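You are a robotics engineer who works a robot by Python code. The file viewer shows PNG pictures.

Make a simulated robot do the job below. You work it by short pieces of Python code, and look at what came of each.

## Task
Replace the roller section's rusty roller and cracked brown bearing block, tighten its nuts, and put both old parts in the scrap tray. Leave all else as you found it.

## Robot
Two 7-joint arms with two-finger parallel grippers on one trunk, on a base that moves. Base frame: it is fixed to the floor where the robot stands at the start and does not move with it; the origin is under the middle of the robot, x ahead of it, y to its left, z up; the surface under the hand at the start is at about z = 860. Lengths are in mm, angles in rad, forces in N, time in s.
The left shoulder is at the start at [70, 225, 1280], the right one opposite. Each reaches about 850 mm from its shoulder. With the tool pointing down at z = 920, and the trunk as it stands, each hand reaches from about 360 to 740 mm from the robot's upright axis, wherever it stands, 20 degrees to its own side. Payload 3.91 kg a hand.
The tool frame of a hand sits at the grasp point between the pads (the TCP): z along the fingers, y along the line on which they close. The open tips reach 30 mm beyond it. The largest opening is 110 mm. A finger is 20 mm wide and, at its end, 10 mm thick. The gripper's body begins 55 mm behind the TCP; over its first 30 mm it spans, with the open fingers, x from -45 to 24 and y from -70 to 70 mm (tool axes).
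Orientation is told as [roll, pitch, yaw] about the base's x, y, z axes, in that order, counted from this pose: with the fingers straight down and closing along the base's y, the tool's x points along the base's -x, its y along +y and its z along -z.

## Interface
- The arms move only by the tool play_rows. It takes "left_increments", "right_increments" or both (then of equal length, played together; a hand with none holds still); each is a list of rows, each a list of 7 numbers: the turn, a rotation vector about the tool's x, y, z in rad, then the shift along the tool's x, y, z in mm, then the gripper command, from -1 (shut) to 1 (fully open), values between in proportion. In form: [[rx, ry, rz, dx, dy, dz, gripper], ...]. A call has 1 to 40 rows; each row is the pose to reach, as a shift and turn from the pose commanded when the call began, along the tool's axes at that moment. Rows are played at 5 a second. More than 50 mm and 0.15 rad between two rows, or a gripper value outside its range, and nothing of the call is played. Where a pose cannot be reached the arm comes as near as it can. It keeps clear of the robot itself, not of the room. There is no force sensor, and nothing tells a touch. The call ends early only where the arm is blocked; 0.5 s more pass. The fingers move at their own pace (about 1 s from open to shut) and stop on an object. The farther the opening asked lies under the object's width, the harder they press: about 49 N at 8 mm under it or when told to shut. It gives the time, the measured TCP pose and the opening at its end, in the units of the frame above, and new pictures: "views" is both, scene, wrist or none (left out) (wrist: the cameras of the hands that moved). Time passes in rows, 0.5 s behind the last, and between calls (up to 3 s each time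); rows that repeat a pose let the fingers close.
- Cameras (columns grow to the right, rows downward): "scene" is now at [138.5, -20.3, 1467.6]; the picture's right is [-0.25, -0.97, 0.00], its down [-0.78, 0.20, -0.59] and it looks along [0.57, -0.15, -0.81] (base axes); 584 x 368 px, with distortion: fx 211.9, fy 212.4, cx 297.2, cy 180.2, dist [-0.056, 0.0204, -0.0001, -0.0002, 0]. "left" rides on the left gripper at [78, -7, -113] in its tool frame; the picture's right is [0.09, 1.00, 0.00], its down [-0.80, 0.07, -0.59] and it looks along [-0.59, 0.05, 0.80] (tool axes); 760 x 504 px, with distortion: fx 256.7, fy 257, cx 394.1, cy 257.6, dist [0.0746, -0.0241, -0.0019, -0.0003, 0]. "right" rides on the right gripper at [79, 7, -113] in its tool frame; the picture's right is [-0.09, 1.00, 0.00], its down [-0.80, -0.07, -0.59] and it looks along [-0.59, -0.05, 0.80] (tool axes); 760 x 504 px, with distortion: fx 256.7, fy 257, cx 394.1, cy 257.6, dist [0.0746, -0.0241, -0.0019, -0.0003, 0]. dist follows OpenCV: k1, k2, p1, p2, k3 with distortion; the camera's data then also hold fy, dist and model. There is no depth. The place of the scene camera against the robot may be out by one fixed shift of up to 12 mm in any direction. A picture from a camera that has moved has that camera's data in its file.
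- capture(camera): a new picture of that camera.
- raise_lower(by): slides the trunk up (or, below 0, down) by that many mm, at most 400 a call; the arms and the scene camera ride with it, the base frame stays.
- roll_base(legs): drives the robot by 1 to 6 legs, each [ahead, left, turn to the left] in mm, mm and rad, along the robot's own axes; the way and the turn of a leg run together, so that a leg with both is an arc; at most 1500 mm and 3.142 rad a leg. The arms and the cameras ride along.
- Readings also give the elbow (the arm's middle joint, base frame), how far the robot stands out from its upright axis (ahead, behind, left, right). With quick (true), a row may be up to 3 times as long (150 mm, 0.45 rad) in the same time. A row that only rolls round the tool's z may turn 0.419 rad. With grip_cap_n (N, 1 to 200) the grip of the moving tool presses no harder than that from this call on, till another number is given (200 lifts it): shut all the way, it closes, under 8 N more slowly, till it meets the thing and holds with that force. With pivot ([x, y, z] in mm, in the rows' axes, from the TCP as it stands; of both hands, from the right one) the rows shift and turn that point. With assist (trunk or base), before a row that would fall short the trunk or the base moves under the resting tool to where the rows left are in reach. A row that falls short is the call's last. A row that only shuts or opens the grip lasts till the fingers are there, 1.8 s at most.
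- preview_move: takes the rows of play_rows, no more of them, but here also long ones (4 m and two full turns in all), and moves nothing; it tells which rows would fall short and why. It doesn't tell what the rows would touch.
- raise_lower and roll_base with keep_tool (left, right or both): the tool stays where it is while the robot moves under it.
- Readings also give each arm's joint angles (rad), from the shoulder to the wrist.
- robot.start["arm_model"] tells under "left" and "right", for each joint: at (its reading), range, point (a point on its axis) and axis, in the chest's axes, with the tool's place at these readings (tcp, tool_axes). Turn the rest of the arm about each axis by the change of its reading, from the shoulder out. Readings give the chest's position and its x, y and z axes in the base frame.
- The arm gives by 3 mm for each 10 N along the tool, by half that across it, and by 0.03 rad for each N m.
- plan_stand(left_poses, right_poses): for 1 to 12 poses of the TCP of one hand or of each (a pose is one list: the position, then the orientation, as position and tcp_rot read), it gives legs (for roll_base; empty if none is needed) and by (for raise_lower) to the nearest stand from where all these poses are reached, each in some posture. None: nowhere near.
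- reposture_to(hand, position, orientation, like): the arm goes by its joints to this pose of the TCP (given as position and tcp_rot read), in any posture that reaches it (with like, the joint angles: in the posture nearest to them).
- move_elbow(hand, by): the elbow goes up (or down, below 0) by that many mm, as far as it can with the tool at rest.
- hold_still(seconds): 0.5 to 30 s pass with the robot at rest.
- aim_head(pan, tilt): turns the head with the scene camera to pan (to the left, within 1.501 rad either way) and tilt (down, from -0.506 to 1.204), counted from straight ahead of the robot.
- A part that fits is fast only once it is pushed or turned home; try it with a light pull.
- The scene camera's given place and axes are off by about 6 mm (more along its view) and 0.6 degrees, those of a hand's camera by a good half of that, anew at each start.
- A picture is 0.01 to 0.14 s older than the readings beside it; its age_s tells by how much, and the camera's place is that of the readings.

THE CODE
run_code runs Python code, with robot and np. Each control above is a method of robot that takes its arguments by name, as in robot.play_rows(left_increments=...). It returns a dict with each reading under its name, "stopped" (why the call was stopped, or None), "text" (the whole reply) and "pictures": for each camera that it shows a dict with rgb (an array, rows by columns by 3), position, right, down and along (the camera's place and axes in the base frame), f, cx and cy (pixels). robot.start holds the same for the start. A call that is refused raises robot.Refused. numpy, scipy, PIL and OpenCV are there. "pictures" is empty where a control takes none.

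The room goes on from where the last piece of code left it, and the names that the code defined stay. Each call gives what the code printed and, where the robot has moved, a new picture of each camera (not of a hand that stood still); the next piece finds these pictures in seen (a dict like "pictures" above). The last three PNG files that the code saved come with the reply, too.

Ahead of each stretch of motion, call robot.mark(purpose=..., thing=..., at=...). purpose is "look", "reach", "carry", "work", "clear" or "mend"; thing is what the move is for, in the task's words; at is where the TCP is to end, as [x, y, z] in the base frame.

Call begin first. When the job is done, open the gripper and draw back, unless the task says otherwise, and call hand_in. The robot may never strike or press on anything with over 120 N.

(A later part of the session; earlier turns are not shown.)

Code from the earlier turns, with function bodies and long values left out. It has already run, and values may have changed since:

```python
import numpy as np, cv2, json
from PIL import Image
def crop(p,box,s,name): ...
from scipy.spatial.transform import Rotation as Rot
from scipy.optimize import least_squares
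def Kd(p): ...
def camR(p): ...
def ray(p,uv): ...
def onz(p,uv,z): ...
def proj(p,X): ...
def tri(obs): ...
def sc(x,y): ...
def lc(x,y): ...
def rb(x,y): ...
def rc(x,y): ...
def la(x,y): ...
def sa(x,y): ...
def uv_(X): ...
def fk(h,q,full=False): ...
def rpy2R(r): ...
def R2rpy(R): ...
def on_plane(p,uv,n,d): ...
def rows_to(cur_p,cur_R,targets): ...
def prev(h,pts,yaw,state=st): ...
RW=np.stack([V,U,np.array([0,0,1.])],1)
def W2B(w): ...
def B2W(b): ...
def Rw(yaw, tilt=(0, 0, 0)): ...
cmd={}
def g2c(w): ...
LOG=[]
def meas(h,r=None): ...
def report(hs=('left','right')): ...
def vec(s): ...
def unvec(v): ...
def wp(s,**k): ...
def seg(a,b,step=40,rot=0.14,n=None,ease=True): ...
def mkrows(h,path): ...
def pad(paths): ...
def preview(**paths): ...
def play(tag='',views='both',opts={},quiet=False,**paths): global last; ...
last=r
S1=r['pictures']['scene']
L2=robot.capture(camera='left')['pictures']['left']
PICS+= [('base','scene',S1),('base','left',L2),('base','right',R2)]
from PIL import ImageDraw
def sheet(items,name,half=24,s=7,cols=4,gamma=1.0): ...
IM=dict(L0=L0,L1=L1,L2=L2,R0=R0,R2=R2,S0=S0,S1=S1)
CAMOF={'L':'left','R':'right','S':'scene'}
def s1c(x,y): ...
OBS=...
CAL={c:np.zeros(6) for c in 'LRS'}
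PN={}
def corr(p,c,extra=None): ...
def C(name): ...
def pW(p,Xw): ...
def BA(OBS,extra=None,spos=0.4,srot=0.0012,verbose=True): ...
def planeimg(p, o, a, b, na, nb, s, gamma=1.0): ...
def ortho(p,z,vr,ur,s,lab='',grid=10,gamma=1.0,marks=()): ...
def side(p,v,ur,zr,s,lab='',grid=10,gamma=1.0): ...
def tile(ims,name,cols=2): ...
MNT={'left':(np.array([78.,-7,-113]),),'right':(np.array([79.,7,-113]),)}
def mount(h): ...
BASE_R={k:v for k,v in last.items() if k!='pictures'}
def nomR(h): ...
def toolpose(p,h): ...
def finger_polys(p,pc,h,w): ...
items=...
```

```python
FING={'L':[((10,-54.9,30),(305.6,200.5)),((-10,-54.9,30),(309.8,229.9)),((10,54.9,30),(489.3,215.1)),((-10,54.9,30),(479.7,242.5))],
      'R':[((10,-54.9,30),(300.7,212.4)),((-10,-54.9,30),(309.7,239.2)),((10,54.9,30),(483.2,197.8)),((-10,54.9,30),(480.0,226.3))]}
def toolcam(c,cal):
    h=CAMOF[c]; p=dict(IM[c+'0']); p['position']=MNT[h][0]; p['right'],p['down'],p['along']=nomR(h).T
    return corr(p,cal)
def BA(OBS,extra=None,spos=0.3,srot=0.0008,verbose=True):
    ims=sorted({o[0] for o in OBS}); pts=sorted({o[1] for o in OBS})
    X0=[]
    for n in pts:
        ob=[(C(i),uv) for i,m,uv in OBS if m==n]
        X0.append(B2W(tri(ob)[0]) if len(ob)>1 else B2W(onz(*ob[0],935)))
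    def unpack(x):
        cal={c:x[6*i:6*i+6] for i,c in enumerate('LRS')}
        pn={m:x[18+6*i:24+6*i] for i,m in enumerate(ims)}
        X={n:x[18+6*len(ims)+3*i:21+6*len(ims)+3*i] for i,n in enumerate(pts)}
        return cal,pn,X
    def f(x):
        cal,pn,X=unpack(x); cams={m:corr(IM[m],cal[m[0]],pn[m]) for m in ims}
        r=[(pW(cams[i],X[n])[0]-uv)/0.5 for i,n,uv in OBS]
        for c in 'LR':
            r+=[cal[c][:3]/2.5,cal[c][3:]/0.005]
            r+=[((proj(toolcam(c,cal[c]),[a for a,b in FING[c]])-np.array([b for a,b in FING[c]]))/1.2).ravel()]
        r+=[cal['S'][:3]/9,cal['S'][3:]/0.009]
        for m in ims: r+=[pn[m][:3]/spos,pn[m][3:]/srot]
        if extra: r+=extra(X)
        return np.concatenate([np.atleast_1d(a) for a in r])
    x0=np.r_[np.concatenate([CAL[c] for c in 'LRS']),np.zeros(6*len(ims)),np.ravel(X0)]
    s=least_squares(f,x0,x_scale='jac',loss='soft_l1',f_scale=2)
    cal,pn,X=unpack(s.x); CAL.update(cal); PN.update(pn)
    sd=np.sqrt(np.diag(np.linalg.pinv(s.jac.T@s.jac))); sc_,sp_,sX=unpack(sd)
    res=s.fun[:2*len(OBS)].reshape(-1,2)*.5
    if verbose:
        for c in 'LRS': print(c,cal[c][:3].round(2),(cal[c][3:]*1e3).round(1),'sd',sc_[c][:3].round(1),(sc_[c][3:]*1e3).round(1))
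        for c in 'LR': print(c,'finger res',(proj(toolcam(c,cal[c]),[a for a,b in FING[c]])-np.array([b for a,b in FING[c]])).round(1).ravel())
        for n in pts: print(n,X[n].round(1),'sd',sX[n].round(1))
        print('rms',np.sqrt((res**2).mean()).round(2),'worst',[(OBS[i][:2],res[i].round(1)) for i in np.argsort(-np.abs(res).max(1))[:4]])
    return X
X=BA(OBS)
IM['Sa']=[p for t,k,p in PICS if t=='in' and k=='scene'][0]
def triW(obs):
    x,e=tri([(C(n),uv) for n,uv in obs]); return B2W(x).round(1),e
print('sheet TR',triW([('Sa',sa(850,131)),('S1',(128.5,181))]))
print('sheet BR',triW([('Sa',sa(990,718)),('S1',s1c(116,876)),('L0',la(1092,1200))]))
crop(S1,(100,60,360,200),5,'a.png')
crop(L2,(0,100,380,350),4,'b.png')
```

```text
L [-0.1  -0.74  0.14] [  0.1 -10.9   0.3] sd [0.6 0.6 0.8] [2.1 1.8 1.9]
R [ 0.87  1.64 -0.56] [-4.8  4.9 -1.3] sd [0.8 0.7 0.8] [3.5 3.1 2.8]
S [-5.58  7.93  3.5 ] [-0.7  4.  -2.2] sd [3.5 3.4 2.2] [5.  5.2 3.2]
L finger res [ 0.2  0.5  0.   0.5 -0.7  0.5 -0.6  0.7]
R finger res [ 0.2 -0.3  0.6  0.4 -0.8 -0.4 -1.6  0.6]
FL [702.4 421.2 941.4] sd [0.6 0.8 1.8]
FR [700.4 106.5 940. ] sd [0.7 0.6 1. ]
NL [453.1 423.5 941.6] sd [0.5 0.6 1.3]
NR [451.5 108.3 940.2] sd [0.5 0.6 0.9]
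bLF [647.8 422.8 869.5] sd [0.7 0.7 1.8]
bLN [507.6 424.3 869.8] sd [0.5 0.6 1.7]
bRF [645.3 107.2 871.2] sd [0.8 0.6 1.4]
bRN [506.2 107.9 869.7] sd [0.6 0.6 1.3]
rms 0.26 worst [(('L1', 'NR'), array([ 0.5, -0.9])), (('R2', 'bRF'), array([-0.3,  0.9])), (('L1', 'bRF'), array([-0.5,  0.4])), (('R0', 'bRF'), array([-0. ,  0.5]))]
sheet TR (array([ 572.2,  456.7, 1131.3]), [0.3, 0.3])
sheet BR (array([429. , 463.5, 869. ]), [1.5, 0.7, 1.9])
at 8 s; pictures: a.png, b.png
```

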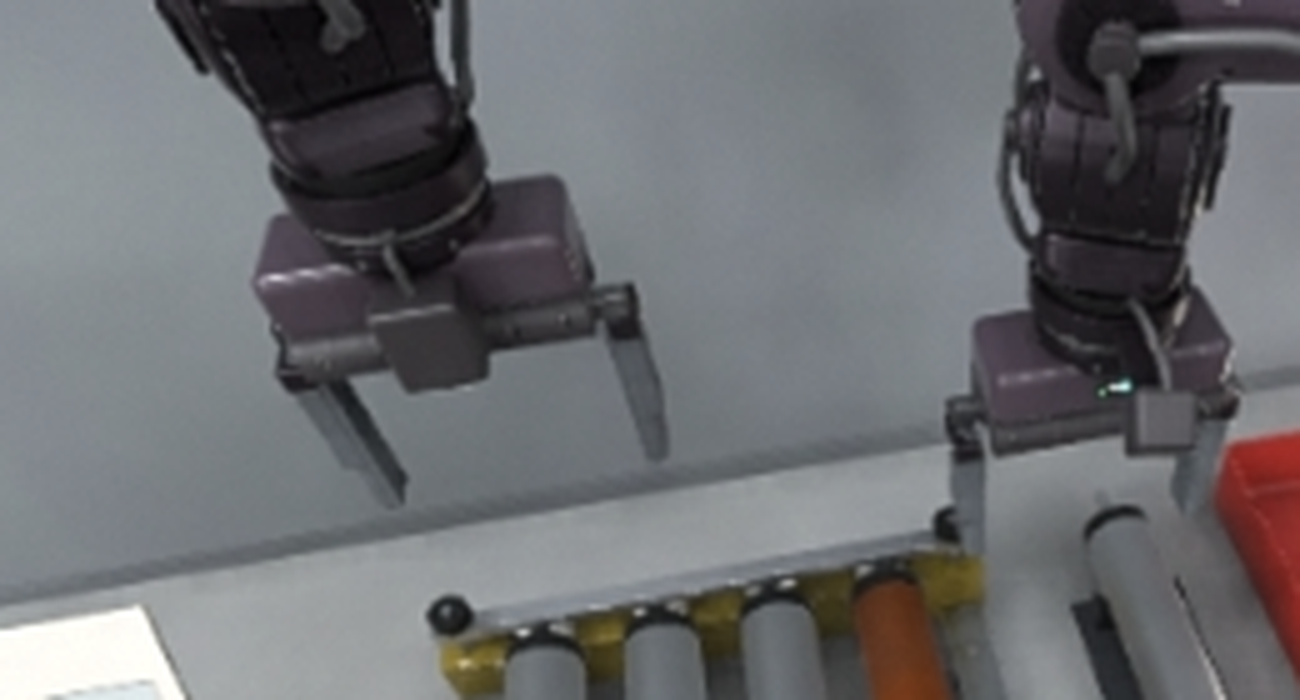

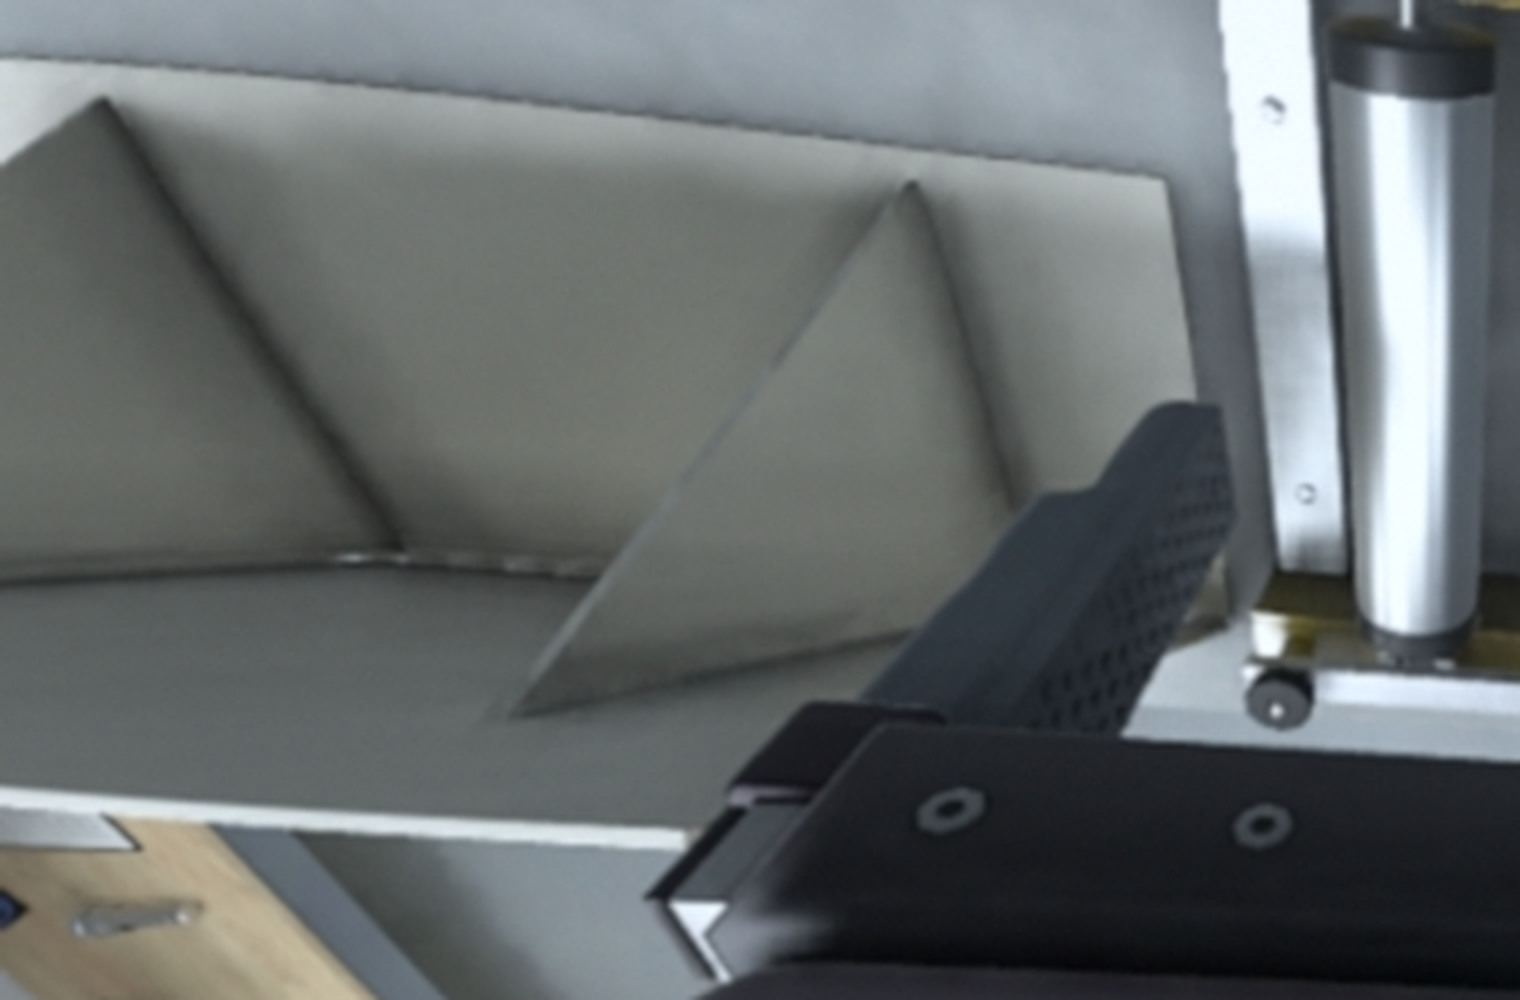

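```python
def both(tl,tr,**k):
    a=seg(cmd['left'],tl,**k);b=seg(cmd['right'],tr,**k);n=max(len(a),len(b))
    kk={x:y for x,y in k.items() if x!='n'}
    return dict(left=seg(cmd['left'],tl,n=n,**kk),right=seg(cmd['right'],tr,n=n,**kk))
def at(h,s=None): return [round(float(x),1) for x in W2B((s or cmd[h])['p'])]
def keep(r,name):
    for k,c in (('left','L'),('right','R'),('scene','S')):
        if k in r['pictures']: IM[c+name]=r['pictures'][k]
def true_pose(h,p):
    t,R=toolpose(p,h); E=Rot.from_matrix(RW.T@R@Rw(cmd[h]['yaw'],cmd[h]['tilt']).T@RW).as_rotvec()
    return B2W(t),E
def rep2(r):
    for h in ('left','right'):
        if h in r['pictures']:
            t,E=true_pose(h,r['pictures'][h]); print(' cam-derived',h,t.round(1),'err',(t-cmd[h]['p']).round(1),'rot',(E*1e3).round(0))
tl=wp(cmd['left'],p=[702.4,421.2,1005],yaw=-5.4,g=46); tr=wp(cmd['right'],p=[700.4,106.5,1005],yaw=-0.15,g=46)
pp=both(tl,tr); print(len(pp['left']),preview(**pp))
robot.mark(purpose='reach',thing='far nuts',at=at('left',tl))
r=play('hover far',**pp); keep(r,'3'); rep2(r)
```

```text
18 every row is in reach
left W [ 704.6  420.4 1005.2] err [ 2.2 -0.8  0.2] yaw -5.400 roterr [-0.001  0.006 -0.005] grip 46.0 q [1.991, 0.426, -2.351, 1.377, -1.051, 0.483, -2.908] elbow [ 456.  546. 1382.]
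right W [ 698.6  107.5 1003.6] err [-1.8  1.  -1.4] yaw -0.150 roterr [-0.001  0.001  0.001] grip 46.1 q [1.817, 0.278, -2.035, 1.269, -1.26, 0.34, 2.71] elbow [ 485.  -81. 1344.]
t 13.6 stopped None chest [189.4, 160.2, 1279.8]
 cam-derived left [ 704.5  420.9 1005.2] err [ 2.1 -0.3  0.2] rot [-0.  6. -4.]
 cam-derived right [ 700.   107.5 1003.4] err [-0.4  1.  -1.6] rot [-0.  4.  6.]
at 14 s; pictures: scene, right, left
```

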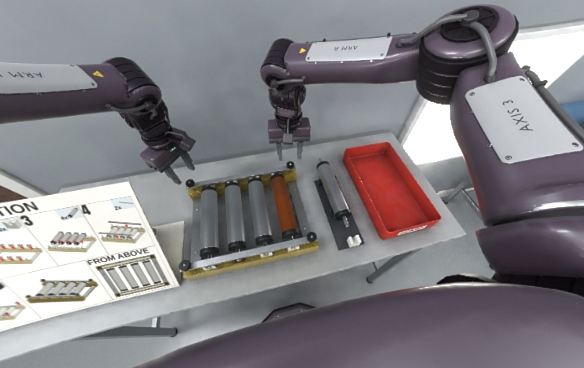

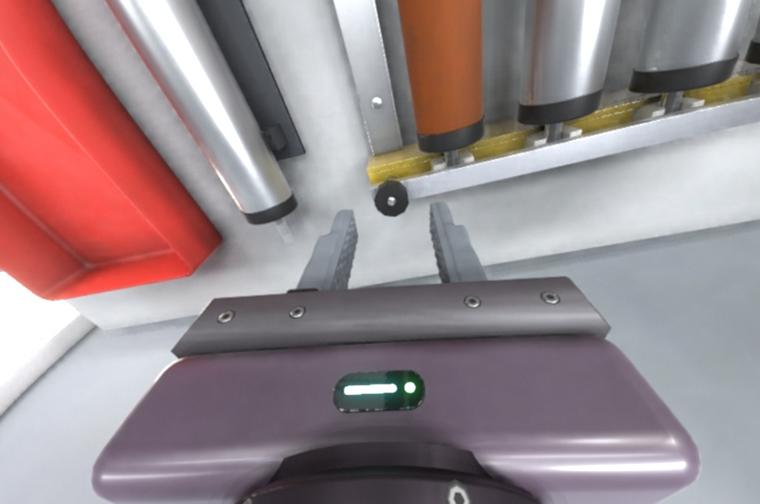

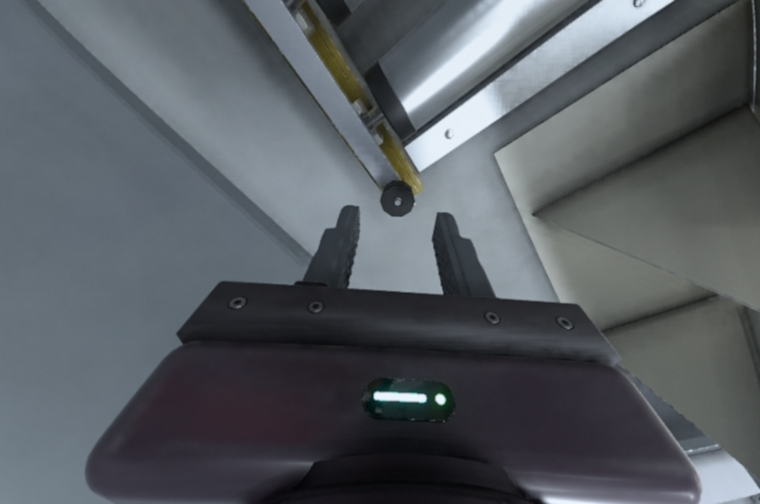

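```python
def predsheet(pairs,name='a.png',**k):
    sheet([(i+' '+n,IM[i],pW(C(i),X[n])[0]) for i,n in pairs],name,**k)
predsheet([('L3','FL'),('R3','FR'),('L3','bLF'),('L3','bLN'),('R3','bRF')],half=24,s=9,cols=3,gamma=.6)
tile([ortho(C('L3'),940.7,(677,727),(396,446),12,'L3',gamma=.5),ortho(C('R3'),940.7,(675,725),(82,132),12,'R3',gamma=.5)],'b.png')
crop(IM['R3'],(350,60,760,230),4,'c.png')
```

```text
at 14 s; pictures: a.png, b.png, c.png
```

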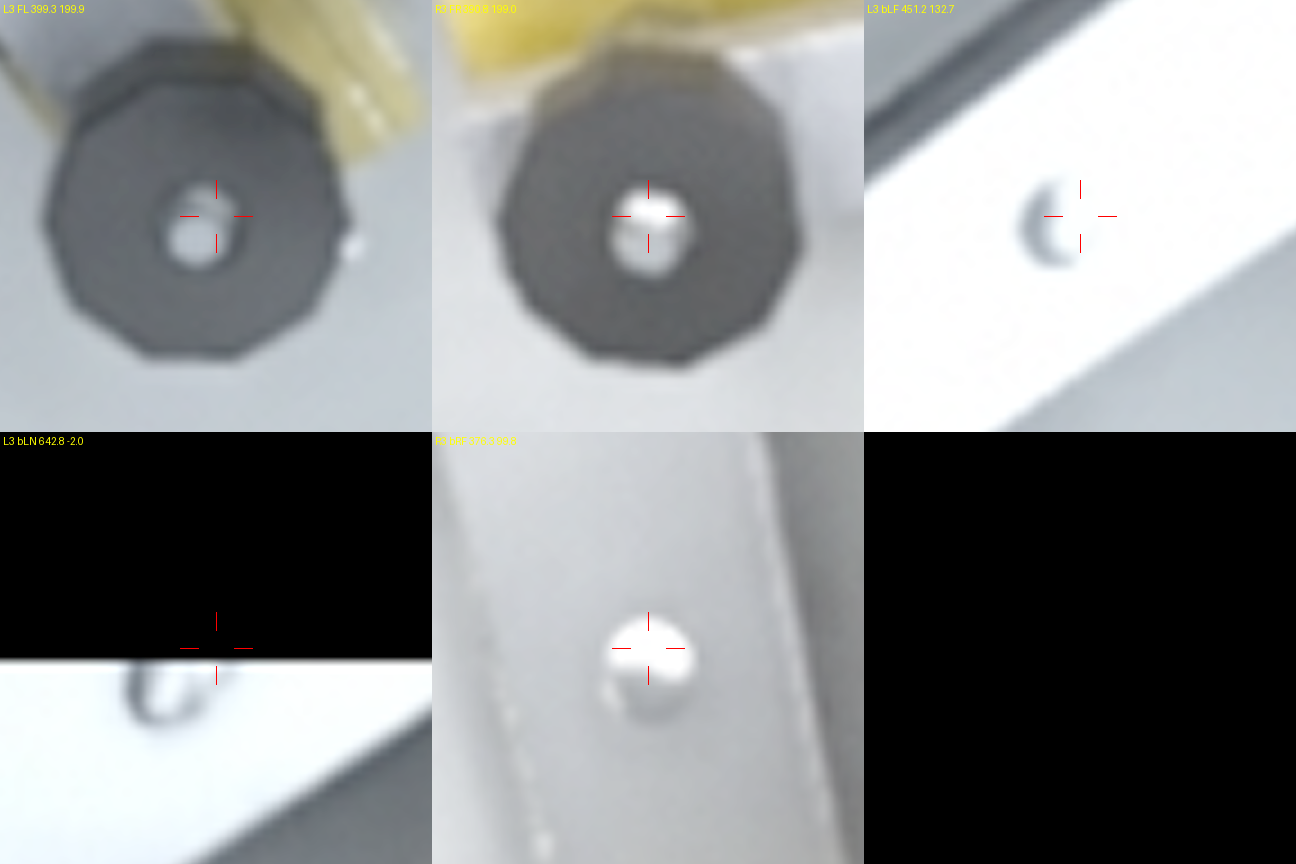

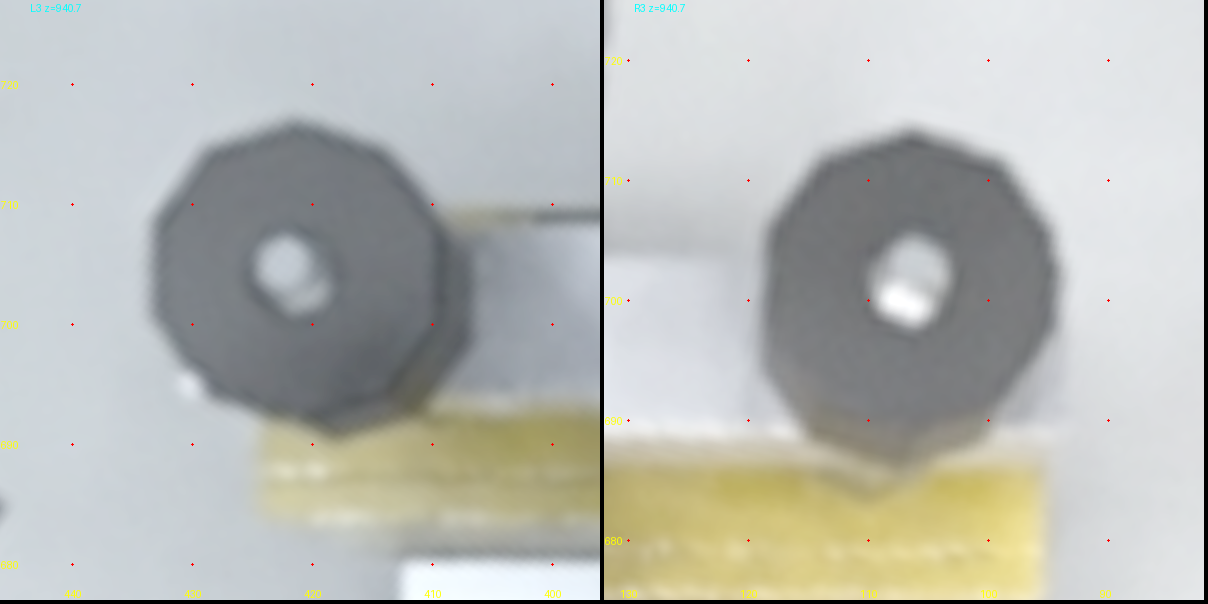

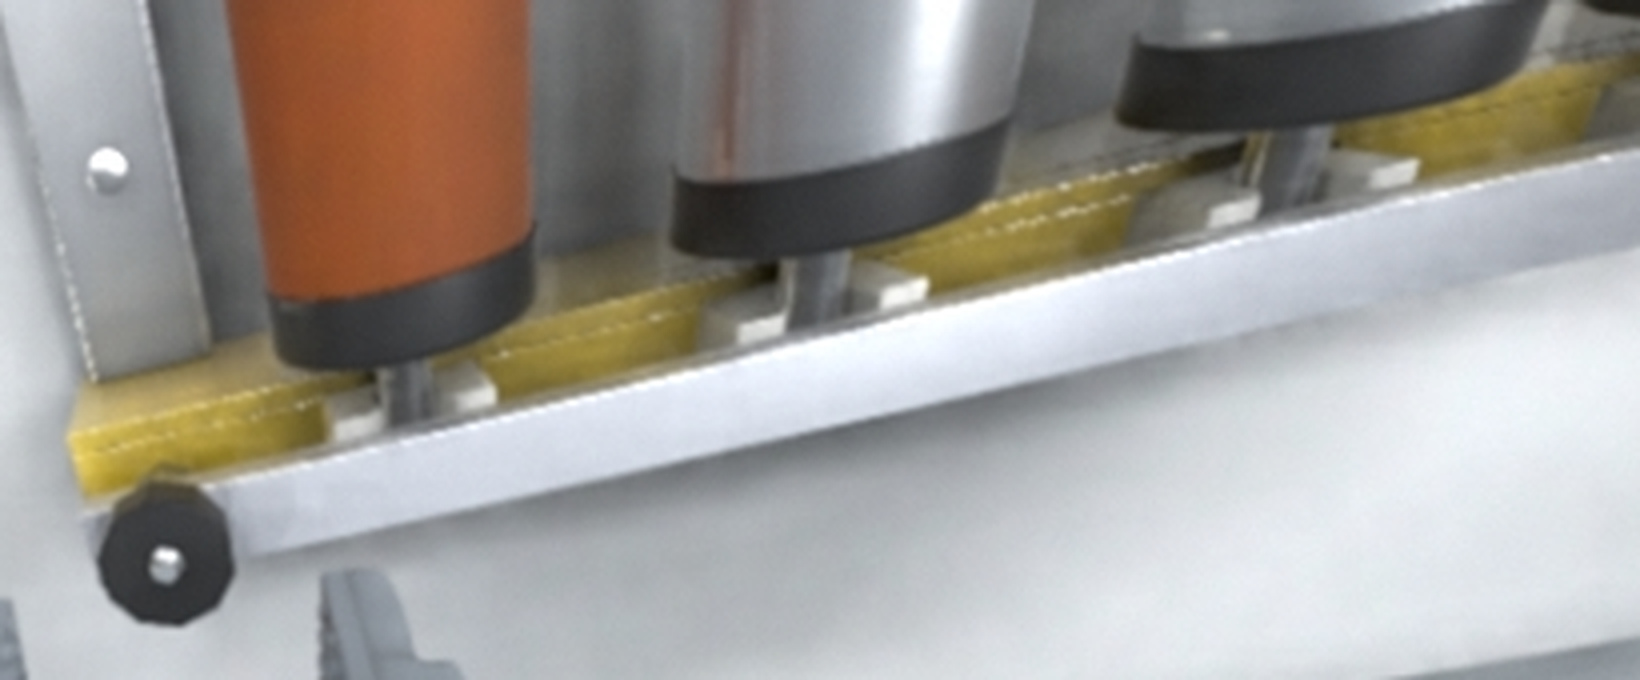

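```python
def cap(name,hs=('left','right')):
    out={}
    for h in hs:
        r=robot.capture(camera=h); IM[{'left':'L','right':'R','scene':'S'}[h]+name]=r['pictures'][h]; out[h]=r['pictures'][h]
    return dict(pictures=out),r
rr,r=cap('3b'); rep2(rr); print(r['text']); print([p['age_s'] for p in rr['pictures'].values()])
rr,r=cap('3c'); rep2(rr)
tile([ortho(C(n),940.7,(682,722),(401,441),10,n,gamma=.5) for n in ('L3','L3b','L3c')]+[ortho(C(n),940.7,(680,720),(87,127),10,n,gamma=.5) for n in ('R3','R3b','R3c')],'b.png',3)
```

```text
cam-derived left [ 704.5  420.9 1005.2] err [ 2.1 -0.3  0.2] rot [-0.  6. -4.]
 cam-derived right [ 700.   107.5 1003.4] err [-0.4  1.  -1.6] rot [-0.  4.  6.]
taken
[0.125, 0.095]
 cam-derived left [ 704.5  420.9 1005.2] err [ 2.1 -0.3  0.2] rot [-0.  6. -4.]
 cam-derived right [ 700.   107.5 1003.4] err [-0.4  1.  -1.6] rot [-0.  4.  6.]
at 14 s; pictures: b.png
```

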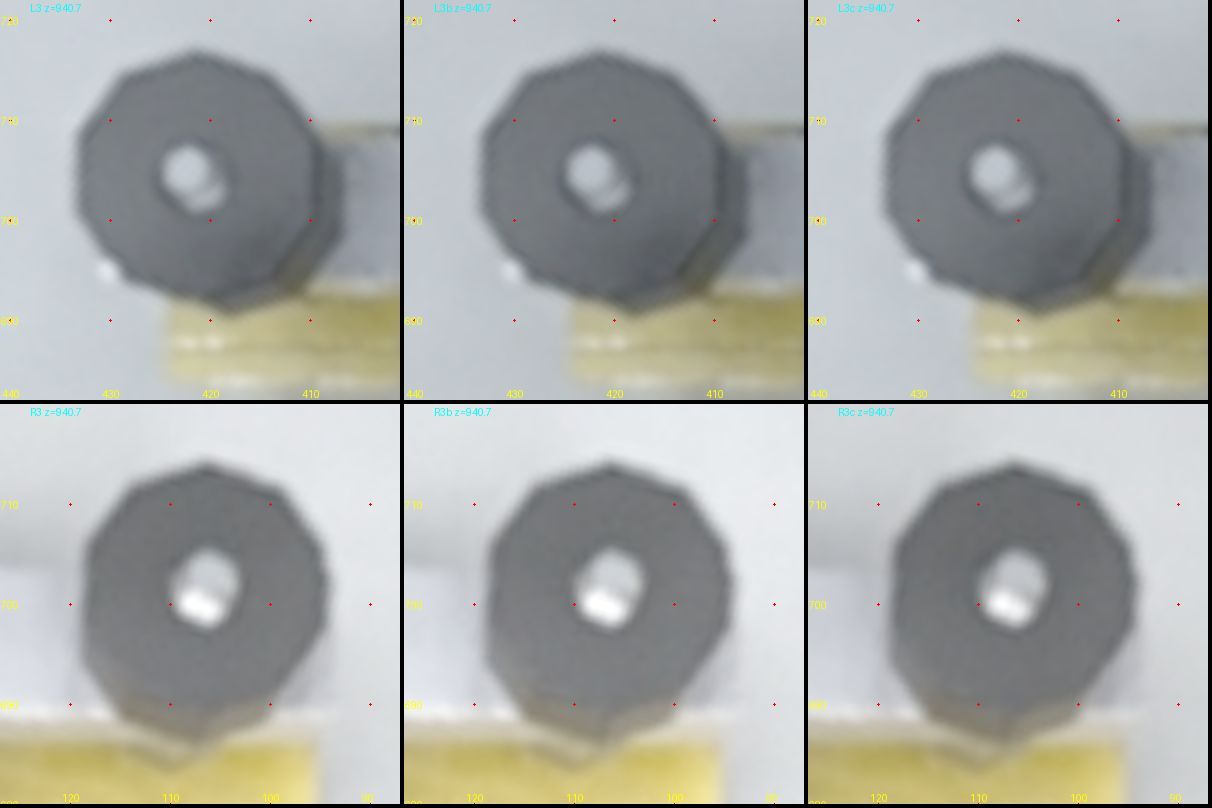

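```python
def addobs(i,n,x,y,half=24,s=9):
    W=2*half*s; uv=pW(C(i),X[n])[0]+np.array([x%W-W/2,y%W-W/2])/s; OBS.append((i,n,tuple(uv)))
addobs('L3','FL',198,221);addobs('R3','FR',650.5,231);addobs('L3','bLF',1060,224);addobs('R3','bRF',650,670)
def rect(X):
    r=[]
    r+=[(X['FL'][2]-X['FR'][2])/.3,(X['NL'][2]-X['NR'][2])/.3,(X['FL'][2]-X['NL'][2])/.3]
    r+=[(X['bLF'][2]-X['bRF'][2])/.3,(X['bLN'][2]-X['bRN'][2])/.3,(X['bLF'][2]-X['bLN'][2])/.3]
    r+=[(X['FL']-X['FR']-X['NL']+X['NR'])[:2]/.2,(X['FL']-X['FR'])@(X['FL']-X['NL'])/250/.2]
    return r
X=BA(OBS,rect); print({k:(v[:3].round(1),(v[3:]*1e3).round(1)) for k,v in PN.items()})
X=BA(OBS,rect,spos=1.0,srot=0.002); print({k:(v[:3].round(1),(v[3:]*1e3).round(1)) for k,v in PN.items()})
```

```text
L [ 0.31 -0.67 -0.29] [  0.7 -11.6   0.7] sd [0.5 0.5 0.7] [1.9 1.6 1.5]
R [ 1.2   1.57 -1.12] [-5.   1.9 -1.3] sd [0.6 0.6 0.8] [3.  2.4 2.2]
S [-5.48  8.34  3.46] [ 0.   4.4 -2.1] sd [3.4 3.3 2.1] [4.8 5.1 2.9]
L finger res [-0.1  0.7 -0.2  0.7 -1.5  0.6 -1.2  0.7]
R finger res [ 0.9 -0.1  1.3  0.5 -0.8 -0.2 -1.5  0.8]
FL [703.3 421.6 940.3] sd [0.4 0.4 0.8]
FR [700.9 106.1 940.3] sd [0.5 0.4 0.8]
NL [453.6 423.6 940.4] sd [0.4 0.4 0.8]
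NR [451.3 108.  940.4] sd [0.4 0.5 0.8]
bLF [648.7 422.7 869.6] sd [0.4 0.5 1. ]
bLN [508.1 424.4 869.5] sd [0.5 0.5 1. ]
bRF [646.2 106.6 869.6] sd [0.6 0.5 1. ]
bRN [506.2 107.6 869.5] sd [0.6 0.6 1. ]
rms 0.28 worst [(('R2', 'bRF'), array([-0.6,  1. ])), (('L1', 'bRF'), array([-0.9,  0. ])), (('L1', 'NL'), array([ 0.8, -0.5])), (('L1', 'NR'), array([ 0.4, -0.5]))]
{'L0': (array([-0.1,  0.1, -0.1]), array([-0.2, -0.4, -0. ])), 'L1': (array([ 0.1, -0.3,  0.2]), array([ 0.1,  0.1, -0. ])), 'L2': (array([-0. , -0.1, -0.2]), array([0.5, 0. , 0. ])), 'R0': (array([ 0.1, -0.1, -0.2]), array([ 0.3,  0.2, -0.1])), 'R2': (array([0. , 0.3, 0.1]), array([-0.7, -0. ,  0. ])), 'S0': (array([ 0., -0.,  0.]), array([0.1, 0.1, 0.1])), 'S1': (array([-0.,  0.,  0.]), array([-0.1, -0. , -0.1])), 'L3': (array([ 0.3,  0. , -0. ]), array([0. , 0.4, 0.1])), 'R3': (array([-0.1, -0.2, -0.1]), array([ 0.3, -0.1, -0. ]))}
L [-0.28 -0.72  0.28] [ -0.1 -10.1   0.6] sd [0.6 0.6 0.8] [2.4 2.6 2.2]
R [ 1.22  1.71 -0.31] [-4.1  1.7 -1.4] sd [0.7 0.7 0.9] [3.7 3.  2.7]
S [-5.35  8.38  4.34] [ 0.1  3.8 -2.5] sd [3.6 3.4 2.5] [5.  5.3 3.5]
L finger res [ 0.1  0.4 -0.   0.4 -0.6  0.4 -0.5  0.6]
R finger res [ 0.5 -0.3  0.9  0.4 -0.3 -0.5 -1.1  0.6]
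FL [703.4 421.7 939.9] sd [0.8 0.8 1.1]
FR [701.2 106.2 939.9] sd [0.8 0.7 1.1]
NL [453.7 423.5 940. ] sd [0.7 0.8 1.1]
NR [451.5 108.  939.9] sd [0.7 0.7 1.1]
bLF [648.7 422.9 868.8] sd [0.8 0.8 1.3]
bLN [508.2 424.1 868.8] sd [0.8 0.9 1.3]
bRF [646.4 106.8 868.9] sd [0.8 0.7 1.3]
bRN [506.6 107.8 868.7] sd [0.8 0.8 1.3]
rms 0.2 worst [(('R2', 'bRF'), array([-0.6,  0.6])), (('L1', 'NR'), array([ 0.6, -0.1])), (('L1', 'bRF'), array([-0.6,  0.1])), (('R2', 'FR'), array([ 0.5, -0.2]))]
{'L0': (array([-0.2, -0.2, -0.5]), array([-0.1, -0.7,  0.1])), 'L1': (array([ 0.5, -1.6,  0.7]), array([ 0. , -0.3, -0.3])), 'L2': (array([ 0. , -0.5, -0.8]), array([ 1.1, -0. ,  0.2])), 'R0': (array([ 0.1, -0.2, -0.7]), array([-0. ,  0.3, -0.3])), 'R2': (array([ 0.2,  0.6, -0. ]), array([-0.8,  0. , -0.2])), 'S0': (array([ 0. , -0.1, -0. ]), array([0.2, 0.3, 0.3])), 'S1': (array([-0.1,  0.2,  0.1]), array([-0.1, -0.1, -0.4])), 'L3': (array([ 0.7, -0.2, -0.2]), array([0.3, 0.6, 0.1])), 'R3': (array([ 0. , -0.4, -0.3]), array([0.5, 0.1, 0.3]))}
at 14 s; pictures: none, as the robot has not moved
```

```python
def best_tool(name):
    h=CAMOF[name[0]]; p=corr(IM[name],PN.get(name,np.zeros(6))); t,R=toolpose(p,h); return B2W(t),RW.T@R
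for n,h in (('L3','left'),('R3','right')):
    t,R=best_tool(n); print(h,t.round(1),(t-cmd[h]['p']).round(1)); cmd[h]['p']=cmd[h]['p']+0.8*(t-cmd[h]['p'])
PSI=-0.008; FLAT=np.pi/5
NUT={k:X[k].copy() for k in ('FL','FR','NL','NR')}
tl=wp(cmd['left'],p=[*NUT['FL'][:2],961],yaw=-8*FLAT+PSI,g=38); tr=wp(cmd['right'],p=[*NUT['FR'][:2],961],yaw=PSI,g=38)
pp=both(tl,tr,step=15)
for h in pp: pp[h]+=[pp[h][-1],wp(pp[h][-1],g=12)]
robot.mark(purpose='reach',thing='far nuts',at=at('left',tl))
r=play('grip far',**pp); keep(r,'4'); rep2(r)
tile([Image.fromarray(IM[n]['rgb']).crop((320,160,480,290)).resize((800,650),Image.BICUBIC) for n in ('L4','R4')],'a.png')
```

```text
left [ 703.7  421.1 1005.2] [ 1.3 -0.1  0.2]
right [ 699.5  107.6 1003.4] [-0.9  1.1 -1.6]
left W [701.7 420.6 960. ] err [-1.7 -1.1 -1. ] yaw -5.035 roterr [-0.005 -0.002 -0.009] grip 23.3 q [1.861, 0.449, -2.286, 1.339, -1.042, 0.38, -2.573] elbow [ 462.  548. 1350.]
right W [699.3 105.6 961.1] err [-1.9 -0.6  0.1] yaw -0.008 roterr [-0.005  0.003  0.005] grip 24.6 q [1.745, 0.258, -2.079, 1.232, -1.185, 0.307, 2.566] elbow [ 486.  -72. 1322.]
t 15.6 stopped None chest [189.4, 160.5, 1279.8]
 cam-derived left [704.  418.6 960.1] err [ 0.6 -3.  -0.9] rot [-6. -2. -9.]
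 cam-derived right [698.9 106.8 958.6] err [-2.3  0.6 -2.4] rot [-3.  4.  7.]
at 16 s; pictures: scene, right, left, a.png
```

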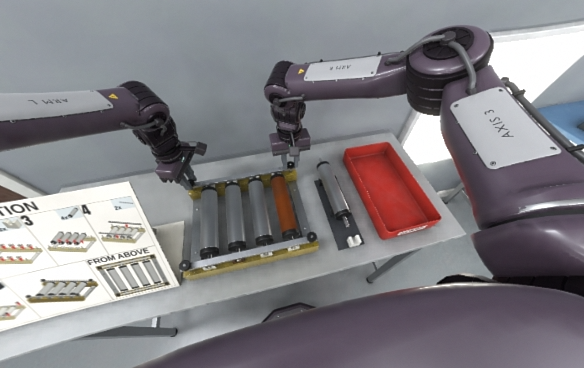

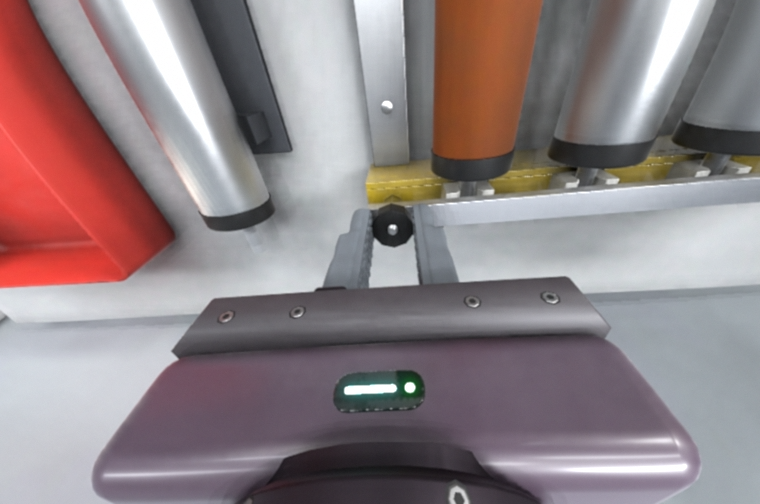

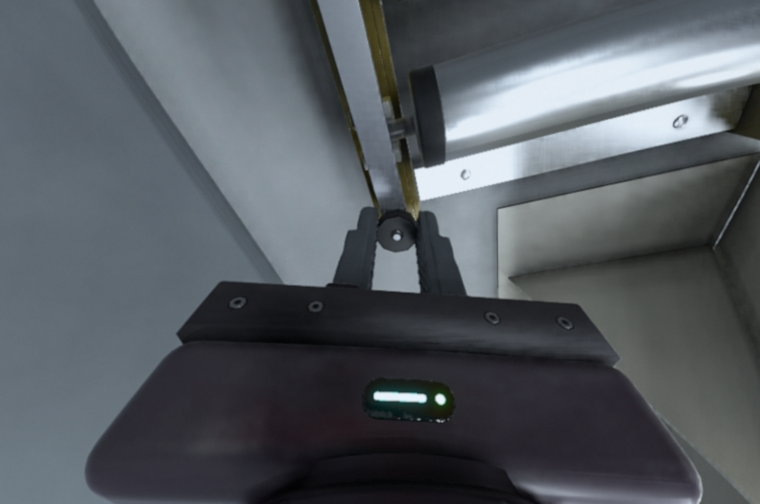

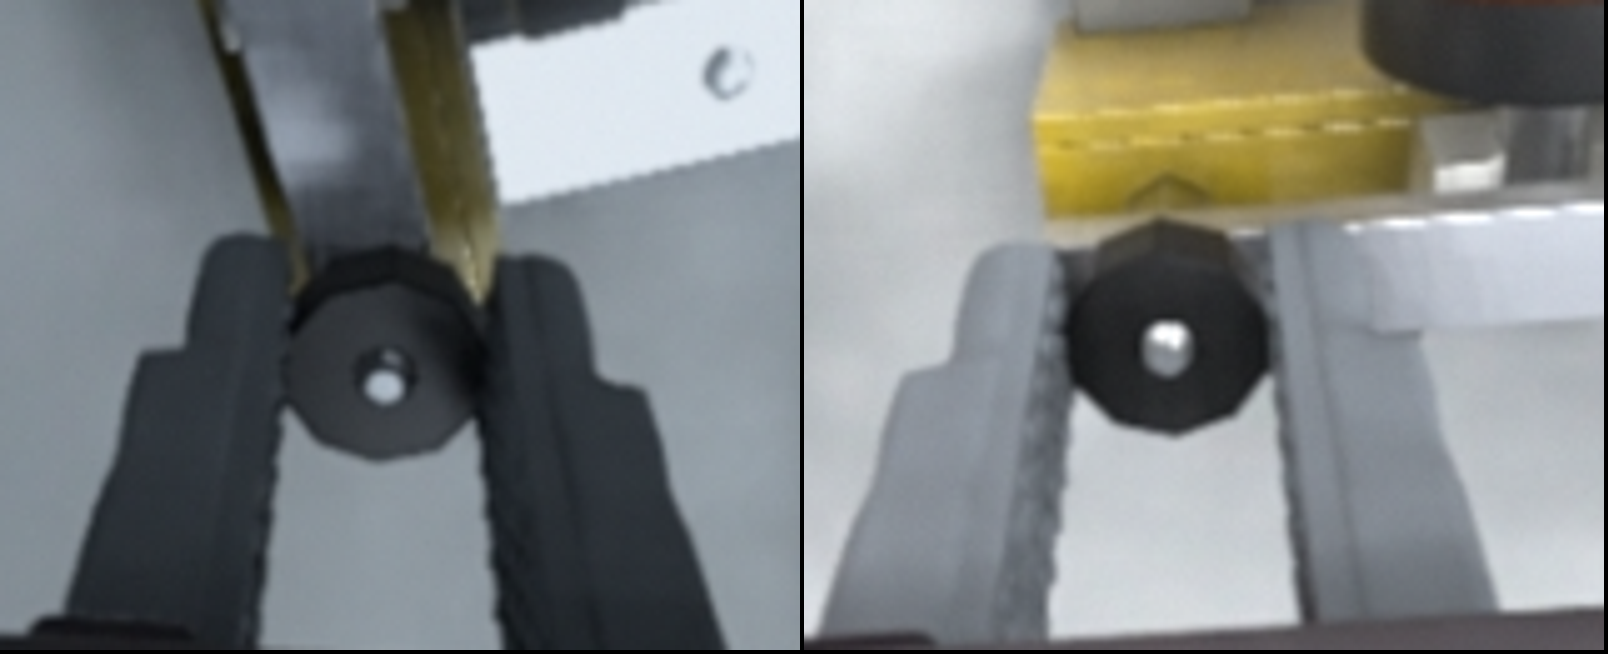

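```python
def intool(c,uv,z):
    o,v=ray(toolcam(c,CAL[c]),uv); return o+v*(z-o[2])/v[2]
print(intool('L',(396.6,233.6),21).round(1),intool('R',(392.4,228.6),21).round(1))
for n in ('L4','R4'): print(n,B2W(onz(C(n),{'L4':(396.6,233.6),'R4':(392.4,228.6)}[n],940)).round(1))
def spin(s,dyaw,dz=0,rate=0.40,g=None):
    e=wp(s,dyaw=dyaw,dp=[0,0,dz]); 
    if g is not None: s=wp(s,g=g); e=wp(e,g=g)
    return seg(s,e,rot=rate)
pl=spin(cmd['left'],8*FLAT,1.5); pr=spin(cmd['right'],8*FLAT,1.5)
print(len(pl),preview(left=pl,right=pr))
```

```text
[-2.  -0.2 21. ] [-1.   0.3 21. ]
L4 [704.7 419.8 940. ]
R4 [698.4 107.1 940. ]
14 left hand would fall short: row 9, 10, 11, 12, 13, 14 (row 9: joint 3, 7 at its end (1 is at the shoulder); short by 2.0 mm and 2.391 rad; another posture of the arm reaches the last pose; with assist the robot looks for a place from which the rows are in reach)
right hand would fall short: row 9, 10, 11, 12, 13, 14 (row 9: joint 5, 7 at its end (1 is at the shoulder); short by 2.0 mm and 2.374 rad; another posture of the arm reaches the last pose; with assist the robot looks for a place from which the rows are in reach)
at 16 s; pictures: scene
```

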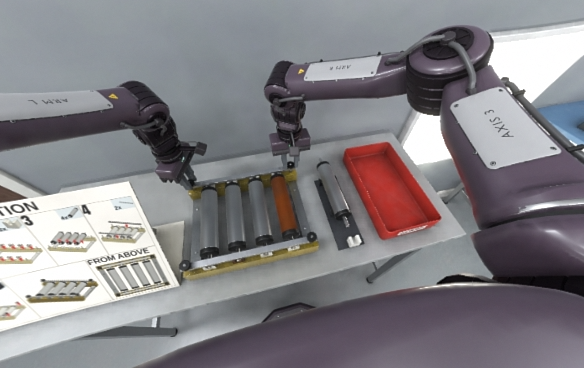

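```python
def mkrows(h,path):
    c=cmd[h]; R0=Rw(c['yaw'],c['tilt']); p0=W2B(c['p']); out=[]; prev_=np.zeros(3)
    for s in path:
        rv=Rot.from_matrix(R0.T@Rw(s['yaw'],s['tilt'])).as_rotvec(); a=np.linalg.norm(rv)
        if a>1e-9: rv=min([rv/a*(a+2*np.pi*k) for k in (-1,0,1)],key=lambda x:np.linalg.norm(x-prev_))
        rv=np.where(np.abs(rv)<1e-9,0,rv); prev_=rv
        d=R0.T@(W2B(s['p'])-p0); d=np.where(np.abs(d)<1e-9,0,d)
        out.append([float(x) for x in list(rv)+list(d)+[g2c(s['g'])]])
    return out
txt=preview(left=pl,right=pr); print(txt)
if txt.startswith('every'):
    robot.mark(purpose='work',thing='far nuts',at=at('left',pl[-1]))
    r=play('unscrew far 1',left=pl,right=pr); keep(r,'5'); rep2(r)
    def closeup(ns,name='a.png',box=(320,160,480,290),s=5,g=1.0):
        tile([Image.fromarray((255*(IM[n]['rgb']/255.)**g).astype(np.uint8)).crop(box).resize((int((box[2]-box[0])*s),int((box[3]-box[1])*s)),Image.BICUBIC) for n in ns],name)
    closeup(['L5','R5'],g=.7)
```

```text
every row is in reach
left W [703.4 421.8 960.9] err [ 0.   0.2 -1.6] yaw -0.008 roterr [0.001 0.006 0.003] grip 23.0 q [1.696, 0.524, -1.97, 1.269, -1.281, 0.204, 2.316] elbow [ 462.  572. 1303.]
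right W [699.2 107.  962.5] err [-2.   0.8  0. ] yaw 5.019 roterr [0.004 0.    0.005] grip 24.6 q [1.838, 0.222, -2.232, 1.281, -1.051, 0.414, -2.367] elbow [ 486.  -66. 1345.]
t 18.9 stopped None chest [189.4, 161.9, 1277.1]
 cam-derived left [701.5 420.6 961.4] err [-1.9 -1.1 -1.1] rot [-1.  8.  3.]
 cam-derived right [700.6 106.  960.2] err [-0.6 -0.2 -2.3] rot [3. 2. 4.]
at 19 s; pictures: scene, right, left, a.png
```

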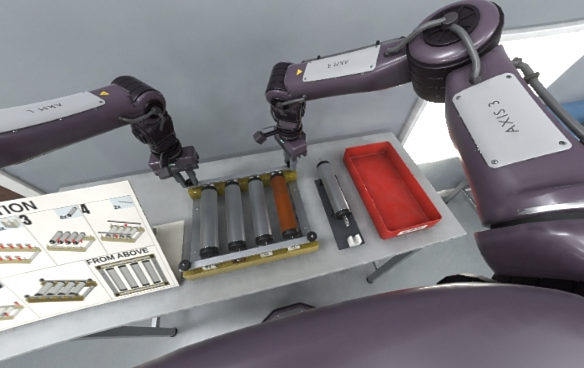

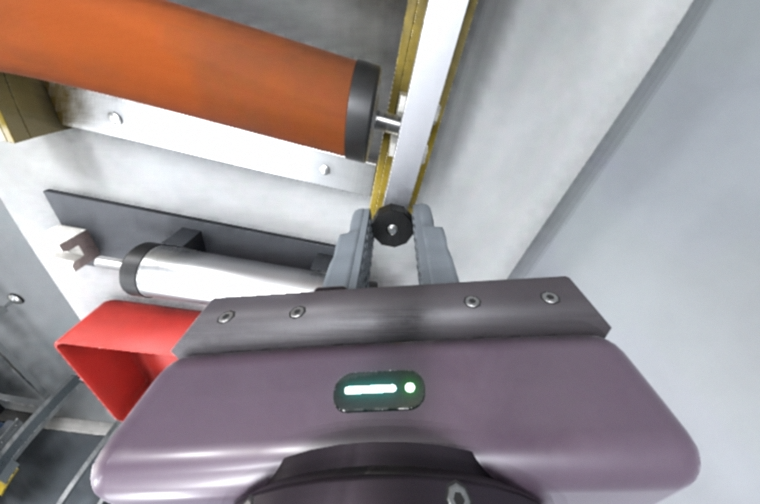

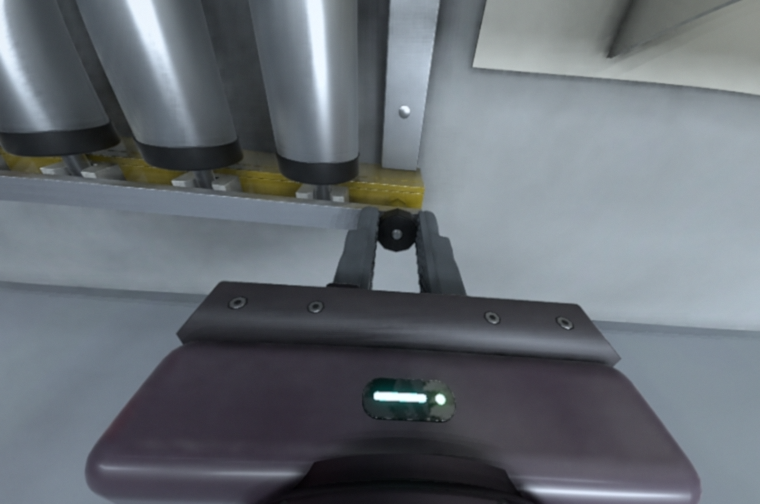

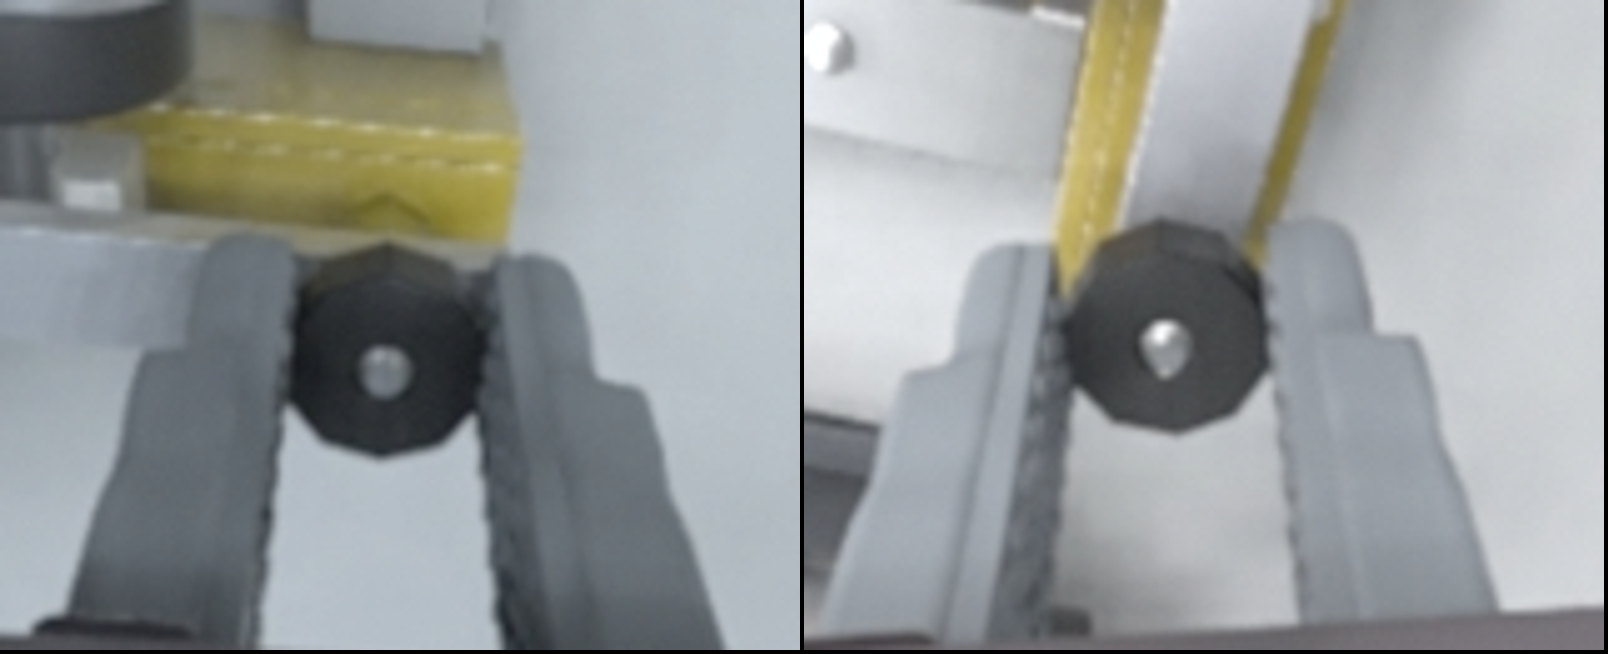

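```python
sheet([('L4',IM['L4'],(396.6,232)),('L5',IM['L5'],(396.6,232)),('R4',IM['R4'],(392.6,227)),('R5',IM['R5'],(392.6,227))],'a.png',half=30,s=11,cols=2,gamma=.55)
print(last['text'])
```

```text
time: 18.9
left_position: [797.7, 190.8, 960.9]
left_tcp_rot: [0.001, 0.006, -0.31]
left_grip_width: 23.0
left_joint angles: [1.696, 0.524, -1.97, 1.269, -1.281, 0.204, 2.316]
left_elbow: [612.8, 406.4, 1303.2]
right_position: [699.0, -108.2, 962.5]
right_tcp_rot: [0.001, 0.004, -1.565]
right_grip_width: 24.6
right_joint angles: [1.838, 0.222, -2.232, 1.281, -1.051, 0.414, -2.367]
right_elbow: [443.2, -209.4, 1345.1]
left joints allow a turn about the tool's z of: [5.585, -0.698]
right joints allow a turn about the tool's z of: [5.585, -0.873]
trunk travel left (down, up): [-775.0, 165.0]
robot x, y, heading: [183.9, 160.9, -0.305]
stands out: [636.0, 265.0, 439.0, 354.0]
chest position: [189.4, 161.9, 1277.1]
chest axes: [[0.9544, -0.2984, -0.0056], [0.2984, 0.9545, -0.0011], [0.0057, -0.0006, 1.0]]
head pan, tilt: [-0.248, 0.932]
at 19 s; pictures: a.png
```

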